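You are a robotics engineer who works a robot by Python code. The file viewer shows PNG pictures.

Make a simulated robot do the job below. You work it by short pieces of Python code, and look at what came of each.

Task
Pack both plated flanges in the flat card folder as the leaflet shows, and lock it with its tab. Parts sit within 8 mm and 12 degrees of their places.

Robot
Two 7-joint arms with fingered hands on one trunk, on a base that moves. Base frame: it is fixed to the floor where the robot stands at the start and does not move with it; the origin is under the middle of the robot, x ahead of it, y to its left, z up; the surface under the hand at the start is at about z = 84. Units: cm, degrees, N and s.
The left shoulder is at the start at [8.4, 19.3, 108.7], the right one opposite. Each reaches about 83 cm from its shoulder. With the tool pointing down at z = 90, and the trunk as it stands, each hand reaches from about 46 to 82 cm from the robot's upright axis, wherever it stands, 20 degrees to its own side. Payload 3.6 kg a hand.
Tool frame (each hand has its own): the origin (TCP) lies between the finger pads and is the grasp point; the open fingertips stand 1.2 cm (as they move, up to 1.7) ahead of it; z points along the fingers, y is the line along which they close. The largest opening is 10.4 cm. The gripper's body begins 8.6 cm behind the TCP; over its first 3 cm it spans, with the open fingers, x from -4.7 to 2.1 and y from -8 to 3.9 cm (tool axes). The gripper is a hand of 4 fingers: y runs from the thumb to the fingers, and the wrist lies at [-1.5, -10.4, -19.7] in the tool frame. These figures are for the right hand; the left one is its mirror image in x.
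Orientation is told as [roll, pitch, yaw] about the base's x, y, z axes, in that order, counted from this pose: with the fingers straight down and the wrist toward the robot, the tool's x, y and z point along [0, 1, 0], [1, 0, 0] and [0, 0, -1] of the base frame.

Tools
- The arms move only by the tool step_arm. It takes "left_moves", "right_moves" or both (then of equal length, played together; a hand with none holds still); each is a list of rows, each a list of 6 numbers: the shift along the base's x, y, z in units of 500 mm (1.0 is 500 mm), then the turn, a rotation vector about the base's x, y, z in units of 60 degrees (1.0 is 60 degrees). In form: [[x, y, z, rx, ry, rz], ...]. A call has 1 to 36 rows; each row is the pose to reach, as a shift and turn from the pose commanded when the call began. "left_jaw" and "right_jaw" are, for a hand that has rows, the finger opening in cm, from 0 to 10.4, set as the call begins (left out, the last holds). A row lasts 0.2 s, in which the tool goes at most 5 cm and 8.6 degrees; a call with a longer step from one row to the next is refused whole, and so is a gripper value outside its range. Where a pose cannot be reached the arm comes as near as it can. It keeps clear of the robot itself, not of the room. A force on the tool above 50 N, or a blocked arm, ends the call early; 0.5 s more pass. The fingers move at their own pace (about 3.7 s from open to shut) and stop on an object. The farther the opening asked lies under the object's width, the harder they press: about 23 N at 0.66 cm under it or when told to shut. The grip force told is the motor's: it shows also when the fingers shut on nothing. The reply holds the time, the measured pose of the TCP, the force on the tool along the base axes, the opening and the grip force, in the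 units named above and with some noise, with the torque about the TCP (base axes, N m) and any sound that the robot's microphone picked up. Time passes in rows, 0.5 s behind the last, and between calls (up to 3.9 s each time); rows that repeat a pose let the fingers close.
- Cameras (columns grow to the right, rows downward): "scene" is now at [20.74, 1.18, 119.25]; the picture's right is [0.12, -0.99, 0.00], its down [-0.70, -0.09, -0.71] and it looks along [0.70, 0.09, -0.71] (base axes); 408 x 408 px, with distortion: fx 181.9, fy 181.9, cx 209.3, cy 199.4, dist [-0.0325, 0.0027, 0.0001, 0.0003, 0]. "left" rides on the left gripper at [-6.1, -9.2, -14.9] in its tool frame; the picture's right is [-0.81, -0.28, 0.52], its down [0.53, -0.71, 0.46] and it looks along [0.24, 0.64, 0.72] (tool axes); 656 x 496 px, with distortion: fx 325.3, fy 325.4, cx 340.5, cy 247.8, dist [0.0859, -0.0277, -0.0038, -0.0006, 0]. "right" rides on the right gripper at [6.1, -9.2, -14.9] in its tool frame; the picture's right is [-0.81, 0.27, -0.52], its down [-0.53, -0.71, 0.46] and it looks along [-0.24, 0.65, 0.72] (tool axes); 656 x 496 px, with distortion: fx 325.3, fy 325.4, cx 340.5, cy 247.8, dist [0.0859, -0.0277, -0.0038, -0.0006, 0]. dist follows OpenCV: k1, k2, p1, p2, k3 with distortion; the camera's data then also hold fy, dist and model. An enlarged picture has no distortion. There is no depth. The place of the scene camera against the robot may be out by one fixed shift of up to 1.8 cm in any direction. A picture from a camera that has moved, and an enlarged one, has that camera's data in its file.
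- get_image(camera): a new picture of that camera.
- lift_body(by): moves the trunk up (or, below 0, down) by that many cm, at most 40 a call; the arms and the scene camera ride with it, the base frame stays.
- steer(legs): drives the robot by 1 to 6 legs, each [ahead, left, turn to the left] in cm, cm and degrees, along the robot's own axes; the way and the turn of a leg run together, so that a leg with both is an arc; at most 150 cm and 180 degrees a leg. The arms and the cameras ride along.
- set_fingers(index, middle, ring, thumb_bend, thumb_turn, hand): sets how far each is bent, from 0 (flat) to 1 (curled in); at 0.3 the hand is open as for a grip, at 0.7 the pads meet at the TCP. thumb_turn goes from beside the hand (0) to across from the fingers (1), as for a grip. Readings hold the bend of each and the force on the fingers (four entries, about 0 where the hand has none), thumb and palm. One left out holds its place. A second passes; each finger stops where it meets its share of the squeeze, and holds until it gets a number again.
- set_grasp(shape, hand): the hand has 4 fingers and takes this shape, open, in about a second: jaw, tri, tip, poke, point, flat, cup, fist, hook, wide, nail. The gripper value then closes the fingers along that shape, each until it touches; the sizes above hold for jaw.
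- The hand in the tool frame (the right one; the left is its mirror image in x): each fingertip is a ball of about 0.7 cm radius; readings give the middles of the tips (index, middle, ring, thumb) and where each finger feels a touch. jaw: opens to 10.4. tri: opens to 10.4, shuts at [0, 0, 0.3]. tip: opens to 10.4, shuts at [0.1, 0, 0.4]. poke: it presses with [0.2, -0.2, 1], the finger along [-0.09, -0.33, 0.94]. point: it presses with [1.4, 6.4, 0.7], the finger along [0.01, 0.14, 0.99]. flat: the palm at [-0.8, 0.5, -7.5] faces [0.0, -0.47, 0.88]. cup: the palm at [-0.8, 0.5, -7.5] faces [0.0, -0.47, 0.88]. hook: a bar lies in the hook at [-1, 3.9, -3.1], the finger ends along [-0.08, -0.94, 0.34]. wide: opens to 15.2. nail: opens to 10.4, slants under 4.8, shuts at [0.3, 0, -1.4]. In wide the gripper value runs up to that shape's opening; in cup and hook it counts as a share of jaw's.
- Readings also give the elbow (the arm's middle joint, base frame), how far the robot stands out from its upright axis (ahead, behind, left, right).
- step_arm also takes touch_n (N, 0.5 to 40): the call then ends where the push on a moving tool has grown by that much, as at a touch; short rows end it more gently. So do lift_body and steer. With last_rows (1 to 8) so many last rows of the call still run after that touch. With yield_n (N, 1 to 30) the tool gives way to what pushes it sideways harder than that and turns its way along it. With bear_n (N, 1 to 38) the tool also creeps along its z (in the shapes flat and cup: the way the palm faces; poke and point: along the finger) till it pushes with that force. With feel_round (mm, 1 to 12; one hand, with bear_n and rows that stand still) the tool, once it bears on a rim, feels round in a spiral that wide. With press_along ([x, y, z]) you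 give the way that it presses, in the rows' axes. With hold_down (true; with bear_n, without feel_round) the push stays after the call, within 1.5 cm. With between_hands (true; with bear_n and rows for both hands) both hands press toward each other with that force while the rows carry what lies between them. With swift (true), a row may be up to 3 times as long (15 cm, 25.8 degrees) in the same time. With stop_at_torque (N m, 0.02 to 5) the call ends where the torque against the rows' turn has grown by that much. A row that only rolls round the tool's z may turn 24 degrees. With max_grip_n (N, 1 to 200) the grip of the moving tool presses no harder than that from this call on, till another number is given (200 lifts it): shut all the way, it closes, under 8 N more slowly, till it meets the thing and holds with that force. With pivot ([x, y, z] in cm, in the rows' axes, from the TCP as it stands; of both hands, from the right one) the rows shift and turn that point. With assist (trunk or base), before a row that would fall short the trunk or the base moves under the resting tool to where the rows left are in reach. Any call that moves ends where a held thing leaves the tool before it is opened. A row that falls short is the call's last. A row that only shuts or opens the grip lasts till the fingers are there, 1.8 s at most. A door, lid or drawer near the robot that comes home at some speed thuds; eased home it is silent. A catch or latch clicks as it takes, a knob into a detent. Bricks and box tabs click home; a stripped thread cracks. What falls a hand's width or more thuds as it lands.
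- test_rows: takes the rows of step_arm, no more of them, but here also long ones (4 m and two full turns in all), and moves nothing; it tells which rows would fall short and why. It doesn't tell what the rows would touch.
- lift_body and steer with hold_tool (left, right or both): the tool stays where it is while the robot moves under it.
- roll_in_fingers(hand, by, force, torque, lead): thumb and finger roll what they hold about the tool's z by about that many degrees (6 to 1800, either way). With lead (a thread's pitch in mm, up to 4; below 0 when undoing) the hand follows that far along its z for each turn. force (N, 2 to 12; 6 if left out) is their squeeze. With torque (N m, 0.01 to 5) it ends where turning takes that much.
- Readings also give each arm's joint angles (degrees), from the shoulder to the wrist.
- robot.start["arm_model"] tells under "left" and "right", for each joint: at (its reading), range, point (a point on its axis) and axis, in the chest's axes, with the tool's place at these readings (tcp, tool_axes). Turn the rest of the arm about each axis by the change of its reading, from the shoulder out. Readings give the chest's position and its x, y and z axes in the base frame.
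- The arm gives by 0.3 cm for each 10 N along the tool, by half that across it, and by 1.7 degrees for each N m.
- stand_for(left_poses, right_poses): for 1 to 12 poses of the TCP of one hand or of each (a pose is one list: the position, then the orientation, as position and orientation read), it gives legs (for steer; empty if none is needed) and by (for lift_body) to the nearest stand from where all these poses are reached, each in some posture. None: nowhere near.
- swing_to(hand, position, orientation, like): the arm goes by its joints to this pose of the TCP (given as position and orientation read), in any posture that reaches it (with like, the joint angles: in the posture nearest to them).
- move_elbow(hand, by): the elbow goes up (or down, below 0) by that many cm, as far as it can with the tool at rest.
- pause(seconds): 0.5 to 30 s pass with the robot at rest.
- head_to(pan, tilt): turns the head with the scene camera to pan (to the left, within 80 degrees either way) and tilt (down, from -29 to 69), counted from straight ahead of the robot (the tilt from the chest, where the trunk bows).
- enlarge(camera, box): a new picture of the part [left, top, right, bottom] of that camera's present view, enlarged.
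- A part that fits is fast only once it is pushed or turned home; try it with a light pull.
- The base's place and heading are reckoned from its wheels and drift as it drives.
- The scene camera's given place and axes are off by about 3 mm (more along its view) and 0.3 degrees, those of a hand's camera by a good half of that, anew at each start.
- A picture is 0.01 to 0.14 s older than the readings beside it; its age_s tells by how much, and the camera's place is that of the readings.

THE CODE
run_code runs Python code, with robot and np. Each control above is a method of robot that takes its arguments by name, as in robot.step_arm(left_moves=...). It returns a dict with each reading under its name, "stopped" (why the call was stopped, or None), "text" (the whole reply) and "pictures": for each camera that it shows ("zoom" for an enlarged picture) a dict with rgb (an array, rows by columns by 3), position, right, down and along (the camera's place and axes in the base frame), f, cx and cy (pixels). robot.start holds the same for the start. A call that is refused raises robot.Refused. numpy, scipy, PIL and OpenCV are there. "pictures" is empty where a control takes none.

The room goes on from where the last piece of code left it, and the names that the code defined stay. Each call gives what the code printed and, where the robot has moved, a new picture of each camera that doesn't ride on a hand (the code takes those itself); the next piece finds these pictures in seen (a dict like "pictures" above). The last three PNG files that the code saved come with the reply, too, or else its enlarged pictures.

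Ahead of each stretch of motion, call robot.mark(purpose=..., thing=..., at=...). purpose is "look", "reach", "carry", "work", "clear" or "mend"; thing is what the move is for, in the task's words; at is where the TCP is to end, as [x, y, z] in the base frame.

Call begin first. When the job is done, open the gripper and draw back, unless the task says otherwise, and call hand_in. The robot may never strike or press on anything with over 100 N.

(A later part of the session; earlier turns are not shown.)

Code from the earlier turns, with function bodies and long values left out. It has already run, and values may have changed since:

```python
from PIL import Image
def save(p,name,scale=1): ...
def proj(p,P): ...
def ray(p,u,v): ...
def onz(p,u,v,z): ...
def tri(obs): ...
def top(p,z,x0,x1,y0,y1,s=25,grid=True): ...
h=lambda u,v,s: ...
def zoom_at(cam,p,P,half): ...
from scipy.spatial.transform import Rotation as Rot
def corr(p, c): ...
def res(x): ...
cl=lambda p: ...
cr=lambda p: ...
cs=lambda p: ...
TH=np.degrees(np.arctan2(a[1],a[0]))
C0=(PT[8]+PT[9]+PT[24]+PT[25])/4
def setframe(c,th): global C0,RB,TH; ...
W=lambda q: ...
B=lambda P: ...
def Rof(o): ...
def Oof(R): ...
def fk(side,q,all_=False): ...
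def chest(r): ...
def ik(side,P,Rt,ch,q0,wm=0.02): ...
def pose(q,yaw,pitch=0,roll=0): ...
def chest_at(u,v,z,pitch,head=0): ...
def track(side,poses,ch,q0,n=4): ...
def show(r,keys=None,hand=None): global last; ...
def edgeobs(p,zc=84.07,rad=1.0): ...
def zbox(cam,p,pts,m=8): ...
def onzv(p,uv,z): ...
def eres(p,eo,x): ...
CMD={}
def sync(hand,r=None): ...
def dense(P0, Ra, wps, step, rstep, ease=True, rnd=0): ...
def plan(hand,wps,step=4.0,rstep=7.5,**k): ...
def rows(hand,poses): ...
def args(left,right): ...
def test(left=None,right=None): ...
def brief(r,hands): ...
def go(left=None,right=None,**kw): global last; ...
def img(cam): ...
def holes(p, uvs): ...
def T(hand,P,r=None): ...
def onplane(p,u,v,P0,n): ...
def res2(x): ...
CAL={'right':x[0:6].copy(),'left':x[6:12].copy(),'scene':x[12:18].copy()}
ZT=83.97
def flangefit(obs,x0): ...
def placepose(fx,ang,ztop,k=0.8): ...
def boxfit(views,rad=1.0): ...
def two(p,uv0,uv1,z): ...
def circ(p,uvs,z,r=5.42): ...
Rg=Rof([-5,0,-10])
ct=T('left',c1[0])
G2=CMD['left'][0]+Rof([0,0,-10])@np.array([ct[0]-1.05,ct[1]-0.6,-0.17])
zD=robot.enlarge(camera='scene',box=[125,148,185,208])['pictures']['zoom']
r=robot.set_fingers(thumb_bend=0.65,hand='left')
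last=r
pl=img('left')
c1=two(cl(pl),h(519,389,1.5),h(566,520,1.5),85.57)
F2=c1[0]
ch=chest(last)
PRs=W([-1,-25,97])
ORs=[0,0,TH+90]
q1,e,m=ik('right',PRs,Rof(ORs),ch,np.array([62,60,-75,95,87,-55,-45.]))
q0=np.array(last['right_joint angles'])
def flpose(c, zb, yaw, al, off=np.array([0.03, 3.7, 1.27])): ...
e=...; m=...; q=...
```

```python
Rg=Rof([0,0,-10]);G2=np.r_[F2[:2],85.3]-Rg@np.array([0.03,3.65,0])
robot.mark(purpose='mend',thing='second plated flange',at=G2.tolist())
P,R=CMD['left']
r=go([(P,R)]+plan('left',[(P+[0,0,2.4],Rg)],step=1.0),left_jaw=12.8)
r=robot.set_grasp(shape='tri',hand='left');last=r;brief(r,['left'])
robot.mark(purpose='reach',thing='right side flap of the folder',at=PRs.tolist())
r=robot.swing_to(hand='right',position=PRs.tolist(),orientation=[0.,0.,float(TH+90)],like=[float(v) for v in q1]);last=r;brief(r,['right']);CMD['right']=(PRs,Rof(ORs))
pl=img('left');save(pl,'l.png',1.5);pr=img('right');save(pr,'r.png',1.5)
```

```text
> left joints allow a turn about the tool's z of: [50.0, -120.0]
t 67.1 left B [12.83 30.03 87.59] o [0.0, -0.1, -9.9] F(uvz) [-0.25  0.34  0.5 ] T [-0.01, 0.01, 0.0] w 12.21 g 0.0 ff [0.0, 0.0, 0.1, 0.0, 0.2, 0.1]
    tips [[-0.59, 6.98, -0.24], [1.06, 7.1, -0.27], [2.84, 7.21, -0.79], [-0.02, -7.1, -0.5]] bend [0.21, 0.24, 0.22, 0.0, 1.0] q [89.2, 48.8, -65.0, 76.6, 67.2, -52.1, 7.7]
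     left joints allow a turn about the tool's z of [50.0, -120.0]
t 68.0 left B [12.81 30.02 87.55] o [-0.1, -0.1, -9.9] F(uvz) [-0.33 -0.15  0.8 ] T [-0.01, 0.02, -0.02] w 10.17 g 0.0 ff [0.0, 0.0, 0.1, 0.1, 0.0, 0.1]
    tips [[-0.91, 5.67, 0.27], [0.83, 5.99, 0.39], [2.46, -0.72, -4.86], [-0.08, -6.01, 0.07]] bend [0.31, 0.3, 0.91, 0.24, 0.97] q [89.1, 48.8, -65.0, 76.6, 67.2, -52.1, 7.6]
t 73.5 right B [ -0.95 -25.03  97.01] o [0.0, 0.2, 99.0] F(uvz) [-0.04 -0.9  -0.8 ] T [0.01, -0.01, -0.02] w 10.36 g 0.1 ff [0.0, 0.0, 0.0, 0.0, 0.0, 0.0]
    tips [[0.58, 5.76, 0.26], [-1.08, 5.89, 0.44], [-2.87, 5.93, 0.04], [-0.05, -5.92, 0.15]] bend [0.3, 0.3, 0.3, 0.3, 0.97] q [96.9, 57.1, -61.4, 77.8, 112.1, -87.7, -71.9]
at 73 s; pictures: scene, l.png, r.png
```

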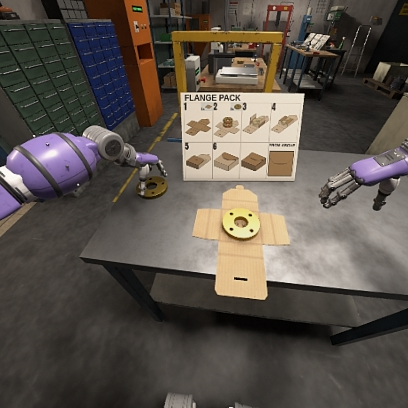

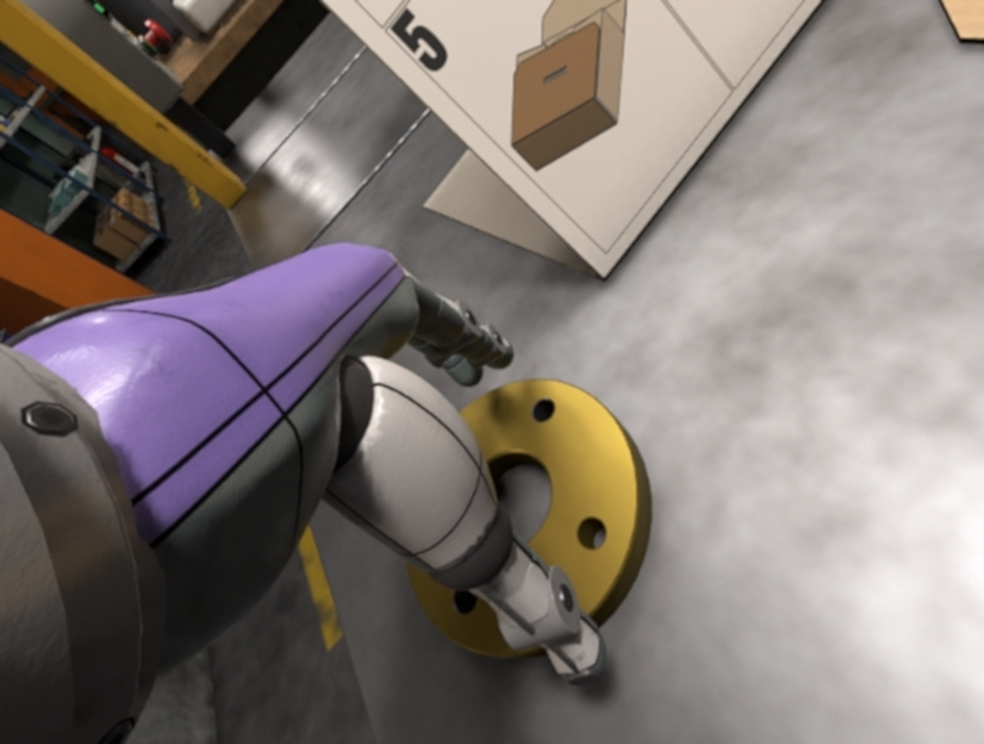

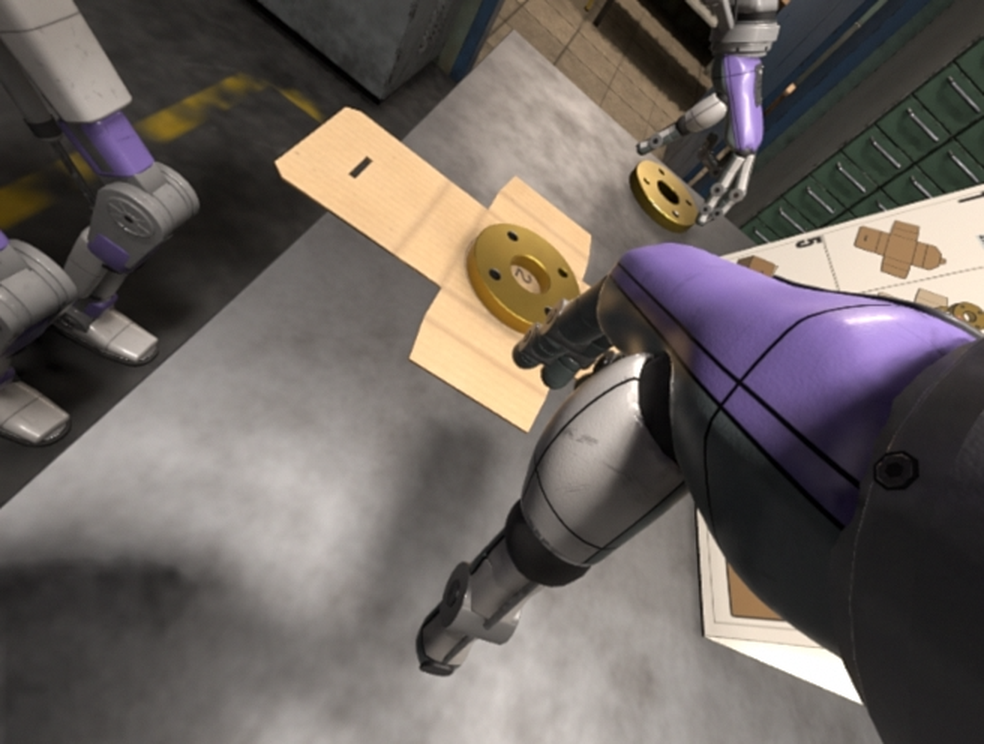

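```python
a=np.array([onz(cl(pl),*h(*uv,1.5),85.57) for uv in [(544,409),(592,533),(465,602)]]);c1=two(cl(pl),h(544,409,1.5),h(592,533,1.5),85.57);print((a[0]+a[2])/2,c1)
F2=((a[0]+a[2])/2+c1[0])/2;A2=c1[1]
G2=np.r_[F2[:2],85.3]-Rg@np.array([0.03,3.65,0])
robot.mark(purpose='mend',thing='second plated flange',at=G2.tolist())
r=go(plan('left',[(np.r_[G2[:2],87.4],Rg)],step=0.6),left_jaw=5.4)
r=go(plan('left',[(G2,Rg)],step=0.9))
if max(r['left_finger forces'])<2 and abs(r['left_contact_force'][2])<3:
    r=go([CMD['left']],left_jaw=0.0)
pl=img('left');save(pl,'l.png',1.5)
zE=robot.enlarge(camera='right',box=[400,70,510,170])['pictures']['zoom'];save(zE,'r.png',1.5)
```

```text
[77.74 22.55 85.57] (array([77.81, 22.52, 85.57]), np.float64(-56.423603009722896), np.float64(4.018166933524318))
  > left joints allow a turn about the tool's z of: [60.0, -140.0]
t 75.4 left B [ 9.75 32.66 87.28] o [0.0, -0.1, -9.9] F(uvz) [-1.61  0.05  0.1 ] T [-0.02, -0.01, 0.02] w 5.34 g 0.1 ff [0.1, 0.0, 0.1, 0.0, 0.0, 0.0]
    tips [[-0.88, 3.3, 0.36], [0.92, 3.39, 0.42], [2.51, -0.69, -5.48], [0.01, -3.44, 0.3]] bend [0.49, 0.5, 0.95, 0.5, 1.0] q [85.7, 55.6, -63.9, 82.8, 68.7, -50.6, 7.3]
     left joints allow a turn about the tool's z of [60.0, -140.0]
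  > left joints allow a turn about the tool's z of: [60.0, -130.0]
t 76.5 left B [ 9.84 32.75 85.19] o [-0.1, -0.2, -9.9] F(uvz) [-0.64  0.41  2.3 ] T [0.01, 0.0, 0.0] w 5.34 g 0.1 ff [0.6, 0.7, 0.0, 0.1, 0.4, 0.0]
    tips [[-0.88, 3.3, 0.36], [0.92, 3.39, 0.42], [2.51, -0.69, -5.48], [0.01, -3.44, 0.3]] bend [0.49, 0.5, 0.95, 0.5, 1.0] q [83.8, 54.6, -64.1, 81.0, 68.1, -48.2, 6.6]
     left_touch [[-1.27, 3.67, 1.31], [1.3, 3.22, 1.21], None, None]
     left joints allow a turn about the tool's z of [60.0, -130.0]
  > left joints allow a turn about the tool's z of: [60.0, -130.0]
t 78.4 left B [ 9.79 32.74 85.21] o [-0.1, -0.2, -10.0] F(uvz) [-0.26 -2.29  2.  ] T [-0.06, -0.04, -0.05] w 3.13 g 23.5 ff [13.4, 9.2, 0.1, 0.0, 21.7, 0.0]
    tips [[-0.78, 2.35, 0.37], [0.93, 2.58, 0.22], [2.43, -0.72, -6.08], [-0.04, -2.21, 0.27]] bend [0.57, 0.56, 0.99, 0.59, 1.0] q [83.8, 54.6, -64.0, 81.0, 68.3, -48.1, 6.4]
     left_mean force [0.58, -0.77, 2.06]
     left_touch [[-0.98, 1.99, 0.52], [1.24, 2.32, 0.3], None, [0.02, -1.64, 0.25]]
     left joints allow a turn about the tool's z of [60.0, -130.0]
at 78 s; pictures: scene, l.png, r.png
```

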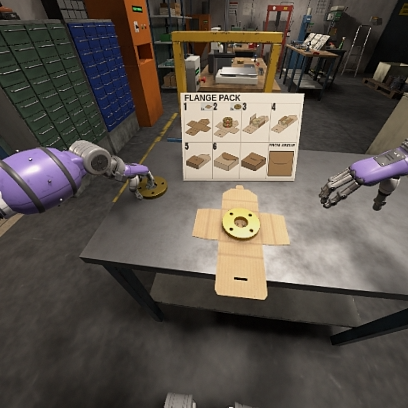

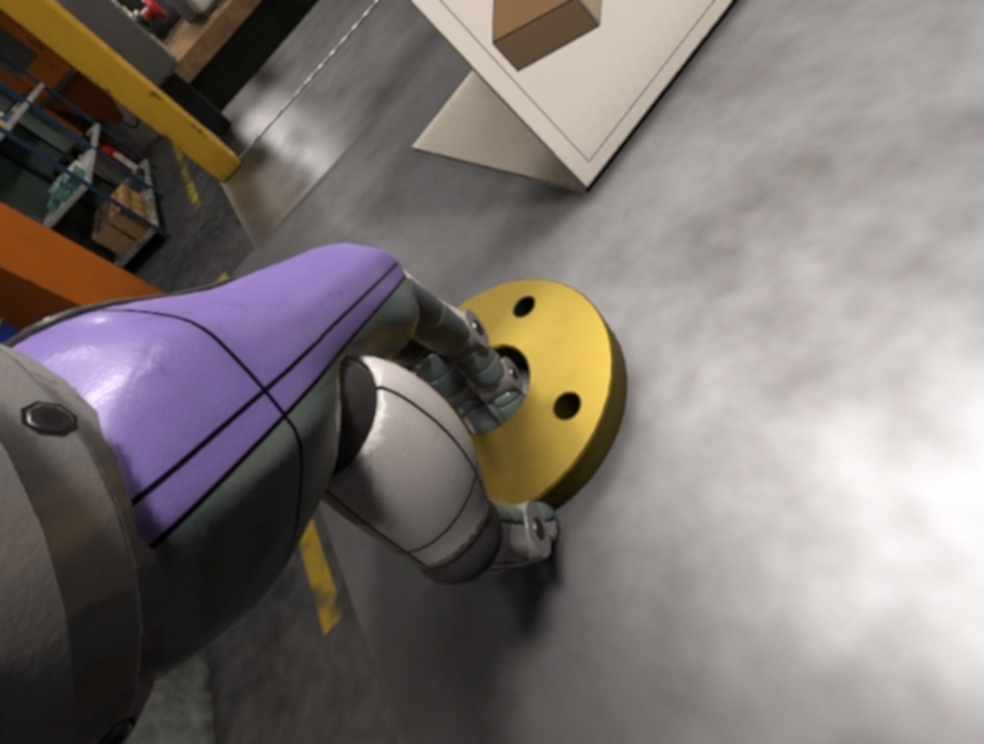

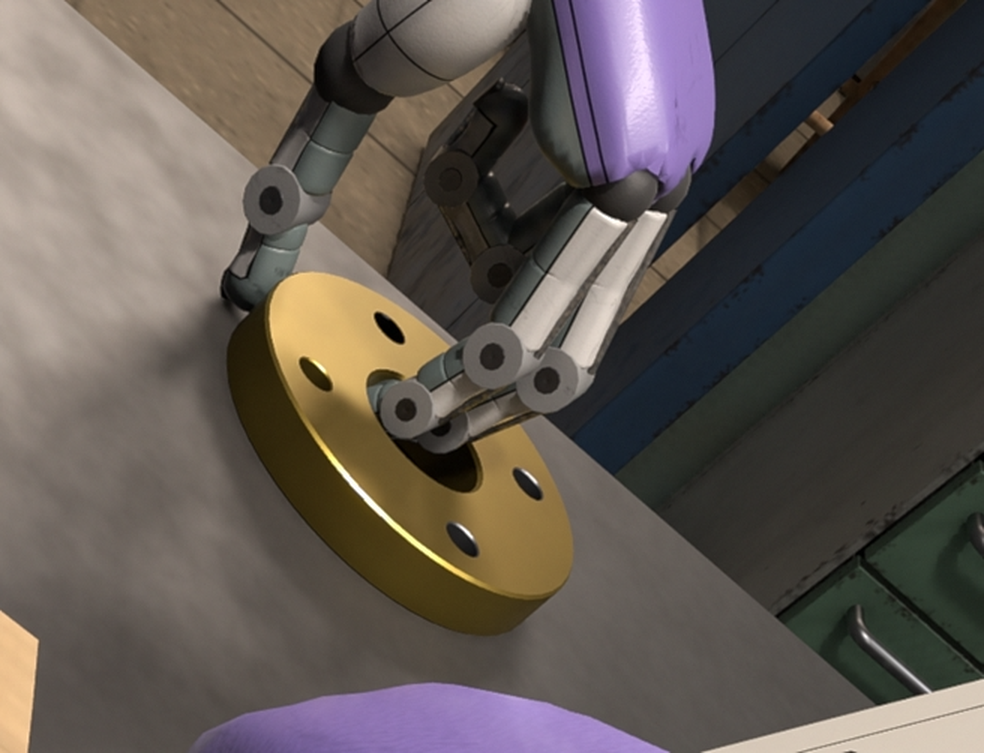

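```python
c1=two(cl(pl),h(524,306,1.5),h(567,405,1.5),85.57);print(c1,T('left',c1[0]));F2=c1[0];A2=c1[1]
P,R=CMD['left'];OFF=(np.r_[F2[:2],ZT]-P)@R;print(OFF)
YF=-10+(TH-135-A2);print(YF)
fp=lambda c,zb,yaw,al:flpose(c,zb,yaw,al,OFF)
b2=B(F2)
pa=[fp(F2,ZT,-10,al) for al in (2,6,11,16,21,26)]+[fp(W(b2+[-0.4,-0.1,0]),ZT+0.1,-10,31),fp(W(b2+[-1.6,-0.6,0]),ZT+0.4,-10.5,36),fp(W(b2+[-3.4,-1.4,0]),ZT+0.8,-11.5,41),fp(W(b2+[-5.4,-2.6,0]),ZT+1.2,-13,45)]
pa+=dense(*pa[-1],[fp(W([4,25.5,0]),ZT+1.7,-20,50),fp(W([0.5,14,0]),87.3,-48,50),fp(W([0,1.5,0]),87.2,YF+3.5,50)],2.3,5.5,ease=False,rnd=1.0)+[fp(W([0,0.4,0]),87.1,YF+1,50),fp(W([0,0,0]),87.0,YF,50)]
print(len(pa));test(pa)
t=robot.test_rows(**args(pa,None))['text']
if t.startswith('every row'):
    robot.mark(purpose='carry',thing='second plated flange',at=fp(C0,85.87,YF,0)[0].tolist())
    r=go(pa)
    pl=img('left');save(pl,'l.png',1.5)
    zE=robot.enlarge(camera='right',box=[270,60,440,260])['pictures']['zoom'];save(zE,'r.png',1.5)
    zD=robot.enlarge(camera='scene',box=[200,170,280,250])['pictures']['zoom'];save(zD,'c.png',2.5)
```

```text
(array([77.7 , 22.5 , 85.57]), np.float64(-56.21585532761321), np.float64(3.97767655057182)) [-0.04  3.56 -0.35]
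[-0.01  3.58  1.33]
-79.72753640026194
26
every row is in reach
left fingertips at the last pose, as now bent (base frame): [[69.2, -12.6, 92.6], [71.0, -12.5, 92.4], [73.0, -15.0, 99.1], [69.5, -9.7, 96.1]]
  > left joints allow a turn about the tool's z of: [20.0, -110.0]
t 84.7 left B [ 0.1  -0.42 94.71] o [0.1, 50.1, -79.6] F(uvz) [-0.87  0.24 -9.2 ] T [0.2, 0.0, 0.0] w 3.02 g 23.0 ff [16.5, 13.1, 0.0, 0.1, 18.9, 0.1]
    tips [[-0.76, 2.66, 0.55], [0.83, 2.73, 0.43], [2.45, -0.39, -6.61], [-0.03, -1.85, 0.18]] bend [0.55, 0.54, 1.0, 0.59, 1.0] q [112.0, -9.1, -87.3, 50.7, 77.7, -101.1, -28.6]
     left_touch [[-1.0, 2.28, 0.58], [1.07, 2.35, 0.37], None, [-0.11, -1.45, 0.16]]
     left joints allow a turn about the tool's z of [20.0, -110.0]
at 85 s; pictures: scene, l.png, r.png, c.png
```

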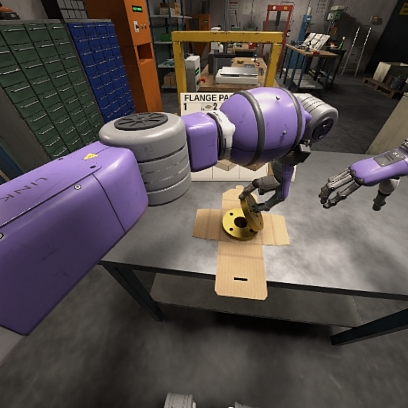

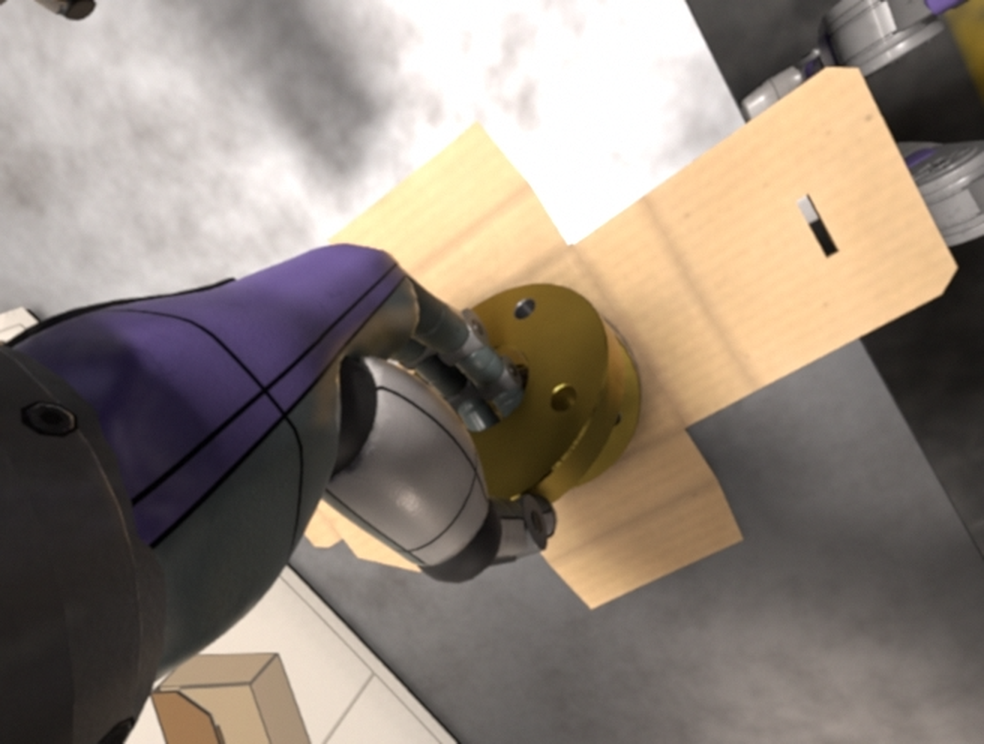

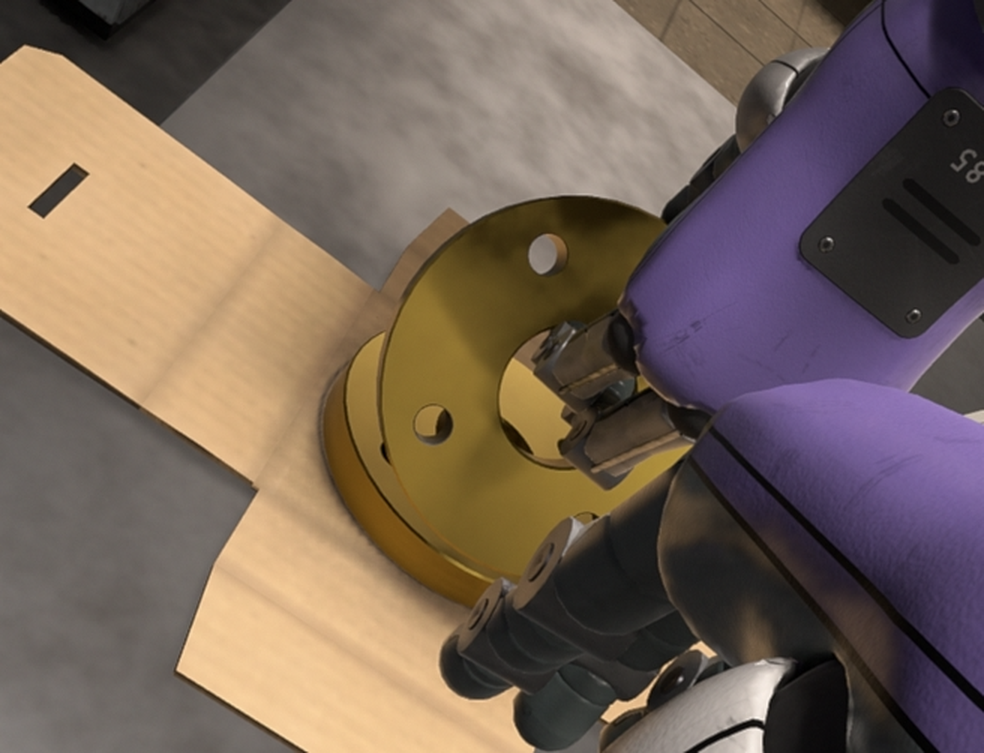

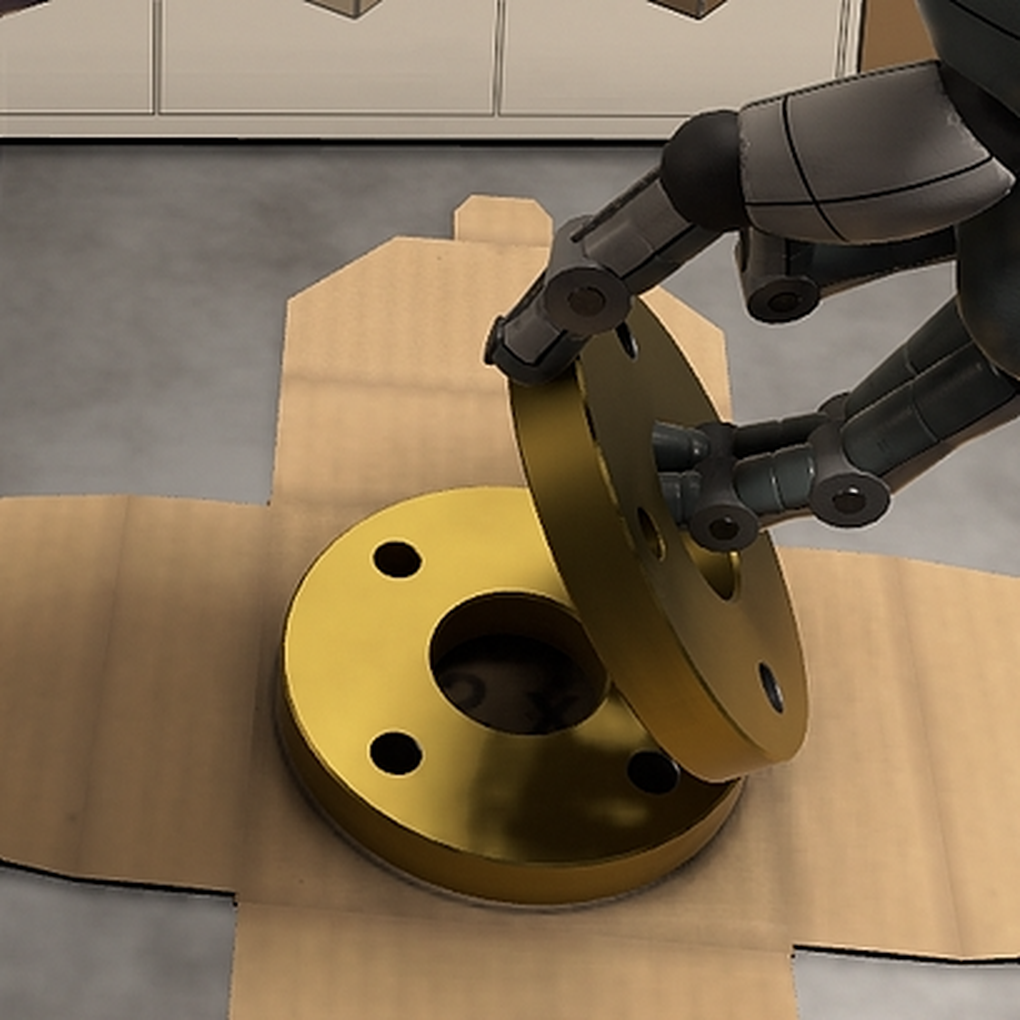

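```python
obs=[(cl(pl),0,h(525,308,1.5),.5),(cl(pl),1,h(563,397,1.5),.5),(cr(zE),0,h(433,423,1.5),1),(cr(zE),1,h(548,254,1.5),1),(cs(zD),0,h(770,687,2.5),1),(cs(zD),1,h(652,532,2.5),1),(cs(zD),2,h(624,336,2.5),2)]
ax=np.array([-np.sin(np.radians(YF)),np.cos(np.radians(YF))])*53
fx,e=flangefit(obs,[70,-13,92,ax[0],ax[1],-126]);print(fx,e,B(fx[:3]))
Rf=Rot.from_rotvec(np.radians([fx[3],fx[4],0])).as_matrix();n=Rf[:,2];print(np.linalg.norm(fx[3:5]),n@RB)
cb=fx[:3]-1.6*n;dn=np.cross(n,np.cross(n,[0,0,1]));dn/=np.linalg.norm(dn);print('low edge',B(cb+5.42*dn))
P,R=CMD['left'];print('in cmd tool',(cb-P)@R,n@R,T('left',cb))
print(B(onz(cs(zD),*h(396,752,2.5),85.87)),B(onz(cs(zD),*h(397,559,2.5),85.87)))
```

```text
[  70.2   -13.71   91.55   54.17   11.5  -124.15] 1.837425970493996 [ 0.04 -3.05 91.55]
55.37786494350744 [ 0.04 -0.82  0.57]
low edge [ 0.13 -4.81 86.18]
in cmd tool [-0.08  3.84  1.81] [ 0.02  0.09 -1.  ] [-0.16  3.96  1.61]
[-2.82  2.71 85.87] [ 2.82  2.81 85.87]
at 85 s; pictures: none, as the robot has not moved
```

```python
YF2=YF-1.0
def fp2(al,ve,zb,oy,oz):
    R=Rof([0,al,YF2]);E=W([0.02,ve,zb]);return E-R@np.array([-0.08,oy,oz]),R
print(B(fp2(50,-4.81,86.18,9.24,2.3)[0]),B(CMD['left'][0]))
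pa=[fp2(48,-4.95,86.22,9.24,2.3),fp2(43.5,-5.15,86.25,9.22,2.33),fp2(38,-5.3,86.22,9.2,2.36),fp2(32,-5.4,86.1,9.18,2.4),fp2(26,-5.44,85.87,9.15,2.35),fp2(20,-5.45,85.87,9.12,2.0),fp2(14,-5.45,85.87,9.1,1.7),fp2(8.5,-5.45,85.87,9.1,1.55),fp2(4,-5.45,85.87,9.1,1.5),fp2(1,-5.45,85.87,9.1,1.47),fp2(-0.7,-5.45,85.87,9.1,1.45)]
print(B(pa[-1][0]))
r=go(pa)
pl=img('left');save(pl,'l.png',1.5)
zE=robot.enlarge(camera='right',box=[280,90,420,250])['pictures']['zoom'];save(zE,'r.png',1.5)
zD=robot.enlarge(camera='scene',box=[200,175,280,255])['pictures']['zoom'];save(zD,'c.png',2.5)
```

```text
[ 0.08 -0.63 94.74] [ 0.03 -0.65 94.75]
[ 0.07  3.67 87.21]
  > left joints allow a turn about the tool's z of: [90.0, -210.0]
t 87.4 left B [ 0.14  3.74 87.24] o [-0.1, -0.6, -80.7] F(uvz) [-0.59  0.09 -7.3 ] T [0.11, 0.0, -0.02] w 2.95 g 23.2 ff [16.4, 14.1, 0.0, 0.1, 21.6, 0.1]
    tips [[-0.89, 2.26, 0.39], [0.93, 2.41, 0.31], [2.45, -0.39, -6.61], [0.0, -2.18, 0.27]] bend [0.58, 0.57, 1.0, 0.59, 1.0] q [89.2, 28.0, -68.0, 83.1, 90.0, -66.0, -43.8]
     left_touch [[-1.1, 1.96, 0.36], [1.15, 2.12, 0.44], None, [-0.01, -1.84, 0.24]]
     left joints allow a turn about the tool's z of [90.0, -210.0]
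at 87 s; pictures: scene, l.png, r.png, c.png
```

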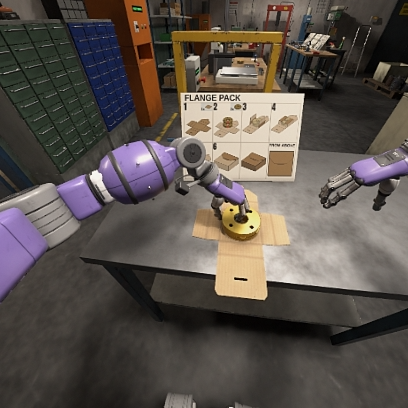

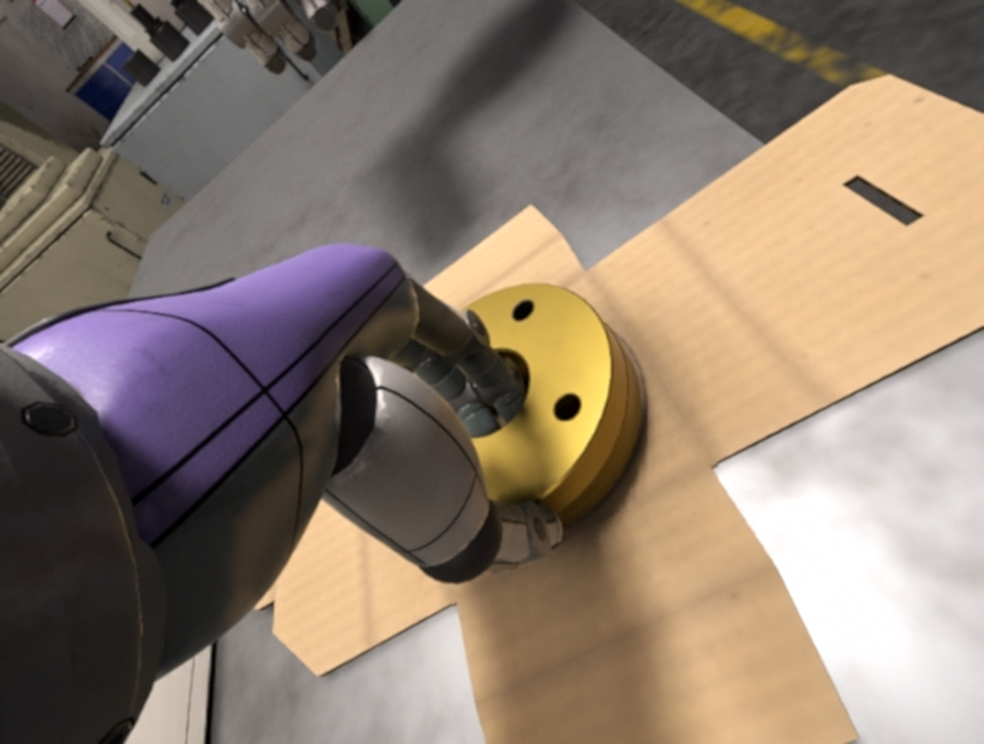

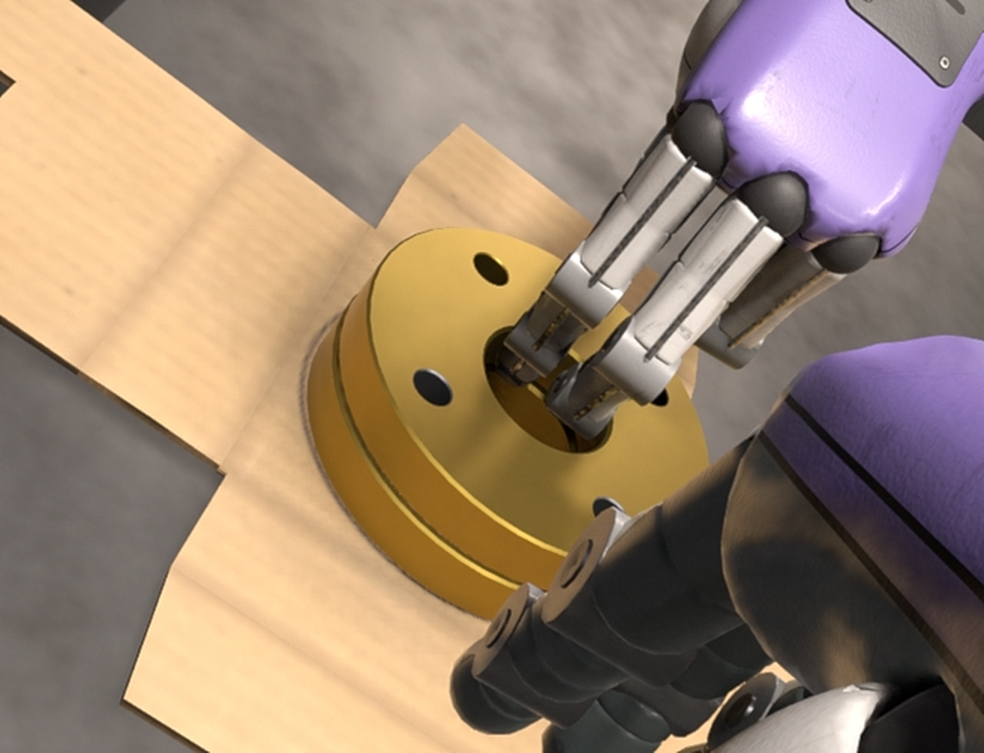

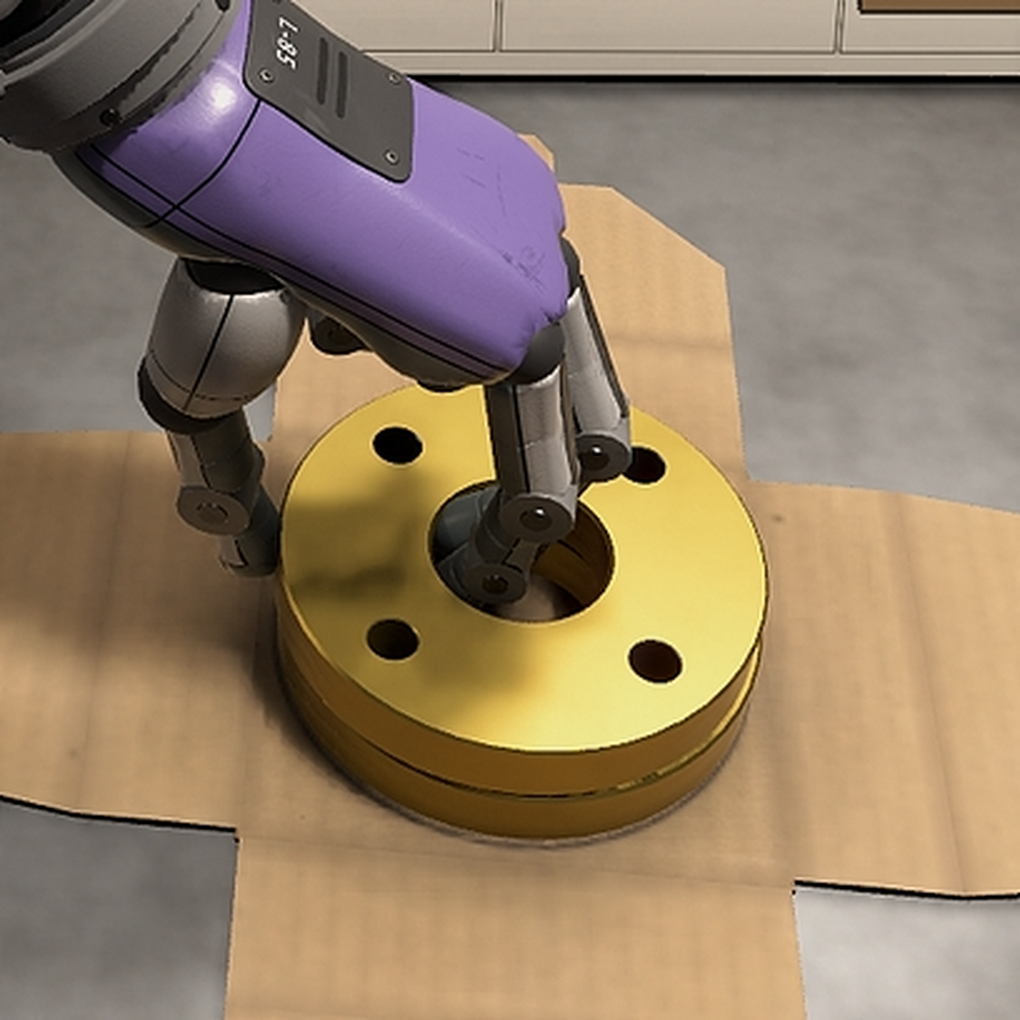

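```python
obs=[(cr(zE),0,h(432,387,1.5),1),(cr(zE),1,h(490,269,1.5),1),(cs(zD),0,h(656,661,2.5),1),(cs(zD),1,h(393,638,2.5),1),(cs(zD),2,h(397,444,2.5),1)]
fx,e=flangefit(obs,[70,-11,87.6,0,0,-126]);print(fx,e,B(fx[:3]))
P,R=CMD['left'];R=Rof([0,0,YF2]);d=RB@np.array([-0.05,-0.1,-0.35])
r=go([(P+d*0.6,R),(P+d,R)])
P=P+d
robot.mark(purpose='clear',thing='second plated flange',at=W([0,12.5,91.5]).tolist())
r=go([(P,R)],left_jaw=5.0)
if r['left_width']>4.4 and max(r['left_finger forces'])<2:
    RL=Rof([0,0,TH-90])
    r=go(plan('left',[(P+[0,0,3.2],R),(W([0,6,91.5]),RL),(W([0,12.5,91.5]),RL)],step=2.0,rnd=0.7))
    robot.mark(purpose='reach',thing='side flaps of the folder',at=W([0,12.5,85]).tolist())
    r=robot.set_grasp(shape='nail',hand='left');r=robot.set_grasp(shape='nail',hand='right');last=r;brief(r,['left','right'])
zD=robot.enlarge(camera='scene',box=[170,160,310,270])['pictures']['zoom'];save(zD,'c.png',2.5)
```

```text
[  69.69  -10.59   87.62    0.04   -0.43 -125.76] 0.6067492950515145 [ 0.03  0.11 87.62]
  > left joints allow a turn about the tool's z of: [80.0, -210.0]
t 88.1 left B [ 0.16  3.58 87.09] o [-0.1, -0.1, -80.6] F(uvz) [0.02 1.41 0.1 ] T [0.07, -0.02, 0.02] w 3.03 g 23.6 ff [16.8, 13.5, 0.0, 0.1, 22.5, 0.0]
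    tips [[-0.85, 2.25, 0.38], [0.89, 2.34, 0.31], [2.45, -0.39, -6.61], [0.08, -2.3, 0.3]] bend [0.59, 0.58, 1.0, 0.58, 1.0] q [89.4, 27.7, -68.4, 83.1, 89.4, -66.1, -43.2]
     left_touch [[-1.03, 1.89, 0.41], [1.26, 2.14, 0.54], None, [0.0, -1.9, 0.36]]
     left joints allow a turn about the tool's z of [80.0, -210.0]
  > left joints allow a turn about the tool's z of: [80.0, -210.0]
t 90.9 left B [ 0.19  3.57 87.11] o [-0.3, -0.1, -80.7] F(uvz) [-0.21 -0.07  0.3 ] T [0.02, 0.04, 0.02] w 5.09 g 0.1 ff [0.0, 0.1, 0.0, 0.1, 0.0, 0.0]
    tips [[-0.76, 3.13, 0.43], [0.77, 3.3, 0.28], [2.5, -0.67, -5.52], [0.01, -3.32, 0.31]] bend [0.51, 0.51, 0.95, 0.51, 1.0] q [89.4, 27.5, -68.3, 82.8, 89.5, -66.2, -43.3]
     left_mean force [0.12, 0.05, -0.59]
     left joints allow a turn about the tool's z of [80.0, -210.0]
  > left joints allow a turn about the tool's z of: [130.0, -200.0]
t 93.0 left B [ 0.01 12.52 91.45] o [-0.3, -0.1, -80.7] F(uvz) [-0.44 -0.23 -0.3 ] T [-0.01, -0.02, -0.01] w 5.1 g 0.1 ff [0.1, 0.1, 0.1, 0.1, 0.0, 0.0]
    tips [[-0.76, 3.13, 0.43], [0.77, 3.3, 0.28], [2.5, -0.67, -5.52], [0.01, -3.32, 0.31]] bend [0.51, 0.51, 0.95, 0.51, 1.0] q [91.0, 40.0, -63.7, 88.5, 97.3, -72.5, -48.5]
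     left joints allow a turn about the tool's z of [130.0, -200.0]
t 94.8 left B [ 0.01 12.54 91.45] o [-0.3, -0.1, -80.7] F(uvz) [-0.09  0.72 -0.1 ] T [-0.02, 0.01, 0.01] w 9.81 g 0.1 ff [0.0, 0.0, 0.1, 0.1, 0.0, 0.1]
    tips [[0.04, 5.95, 0.13], [0.94, -0.48, -4.63], [2.5, -0.67, -5.52], [0.01, -5.94, 0.17]] bend [0.3, 0.93, 0.95, 0.34, 0.97] q [91.0, 40.0, -63.7, 88.5, 97.3, -72.5, -48.5]
t 94.8 right B [ -1.   -25.04  97.03] o [0.0, 0.3, 99.0] F(uvz) [-0.34 -0.25 -0.4 ] T [-0.01, 0.02, -0.04] w 9.88 g 0.0 ff [0.0, 0.1, 0.0, 0.0, 0.0, 0.1]
    tips [[-0.07, 5.81, 0.21], [-0.86, -0.42, -4.23], [-2.52, -0.79, -5.23], [-0.05, -5.92, 0.15]] bend [0.31, 0.9, 0.93, 0.3, 0.97] q [96.9, 57.2, -61.4, 77.9, 112.1, -87.7, -71.9]
at 95 s; pictures: scene, c.png
```

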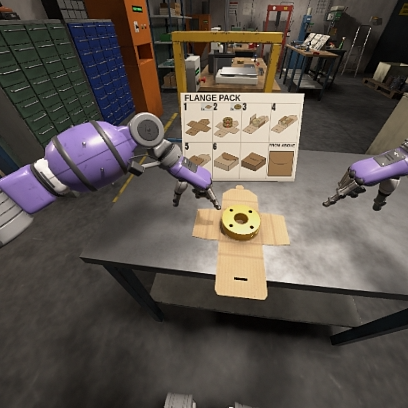

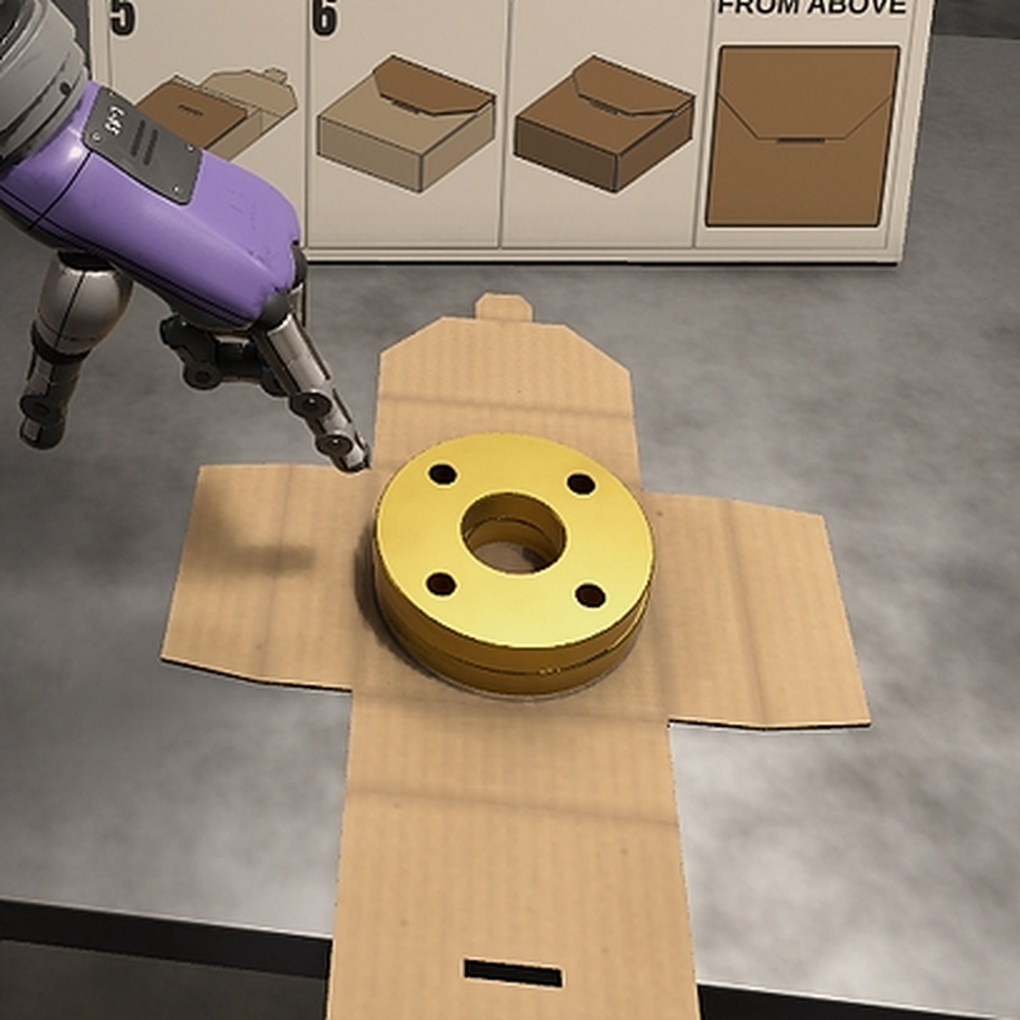

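```python
RR=Rof([0,0,TH+90])
def resamp(hand,wps,n,rnd=0):
    # n rows with smooth start and end
    d=dense(*CMD[hand],wps,0.1,0.25,ease=False,rnd=rnd*10) if True else None
    d=[CMD[hand]]+d
    w=np.r_[0.5,np.ones(max(n-2,0)),0.5] if n>2 else np.ones(n)
    return [d[int(round(t*(len(d)-1)))] for t in np.cumsum(w)/w.sum()]
pl_=resamp('left',[(W([0,13,86.3]),RL)],9);pr_=resamp('right',[(W([0,-14.5,89]),RR),(W([0,-13,86.3]),RR)],9)
test(pl_,pr_)
r=go(pl_,pr_,left_jaw=3.5,right_jaw=3.5)
def zs_at(q,half,cam='scene'):
    p=img(cam);return zoom_at(cam,corr(p,CAL[cam]),W(q),half)
za=zs_at([0,13,88],25);zb=zs_at([0,-13,88],25)
Image.fromarray(np.hstack([za['rgb'],zb['rgb']]).astype(np.uint8)).resize((1632,816),Image.LANCZOS).save('s.png')
zl=zs_at([0,13,86],70,'left');save(zl,'l.png',1.5);zr=zs_at([0,-13,86],70,'right');save(zr,'r.png',1.5)
```

```text
every row is in reach
left fingertips at the last pose, as now bent (base frame): [[68.6, -3.6, 85.9], [68.5, 2.7, 90.9], [70.0, 3.3, 91.7], [66.7, 8.0, 86.1]]
right fingertips at the last pose, as now bent (base frame): [[70.8, -17.8, 86.0], [72.7, -23.8, 90.6], [74.3, -23.8, 91.5], [72.7, -29.4, 86.1]]
  > left joints allow a turn about the tool's z of: [130.0, -200.0]
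  > right joints allow a turn about the tool's z of: [210.0, -120.0]
t 97.1 left B [-0.   13.03 86.18] o [-0.3, -0.1, -80.7] F(uvz) [ 0.68 -0.21  0.5 ] T [0.0, 0.0, -0.05] w 3.52 g 0.0 ff [0.0, 0.0, 0.0, 0.1, 0.0, 0.1]
    tips [[-0.2, 2.43, -1.45], [0.94, -0.48, -4.63], [2.55, -0.74, -5.62], [-0.25, -2.61, -1.47]] bend [0.67, 0.93, 0.95, 0.47, 1.0] q [85.7, 39.2, -64.6, 85.2, 95.2, -68.4, -53.6]
     left joints allow a turn about the tool's z of [130.0, -200.0]
t 97.1 right B [ -0.17 -12.78  86.23] o [0.1, 0.3, 99.0] F(uvz) [-0.32  0.56  0.2 ] T [0.01, -0.01, 0.0] w 3.54 g 0.1 ff [0.0, 0.1, 0.1, 0.0, 0.0, 0.0]
    tips [[0.19, 2.47, -1.42], [-0.81, -0.43, -4.74], [-2.55, -0.75, -5.47], [0.21, -2.59, -1.53]] bend [0.67, 0.93, 0.95, 0.47, 1.0] q [88.1, 45.1, -67.3, 81.4, 102.9, -70.5, -64.6]
     right joints allow a turn about the tool's z of [210.0, -120.0]
at 97 s; pictures: scene, s.png, l.png, r.png
```

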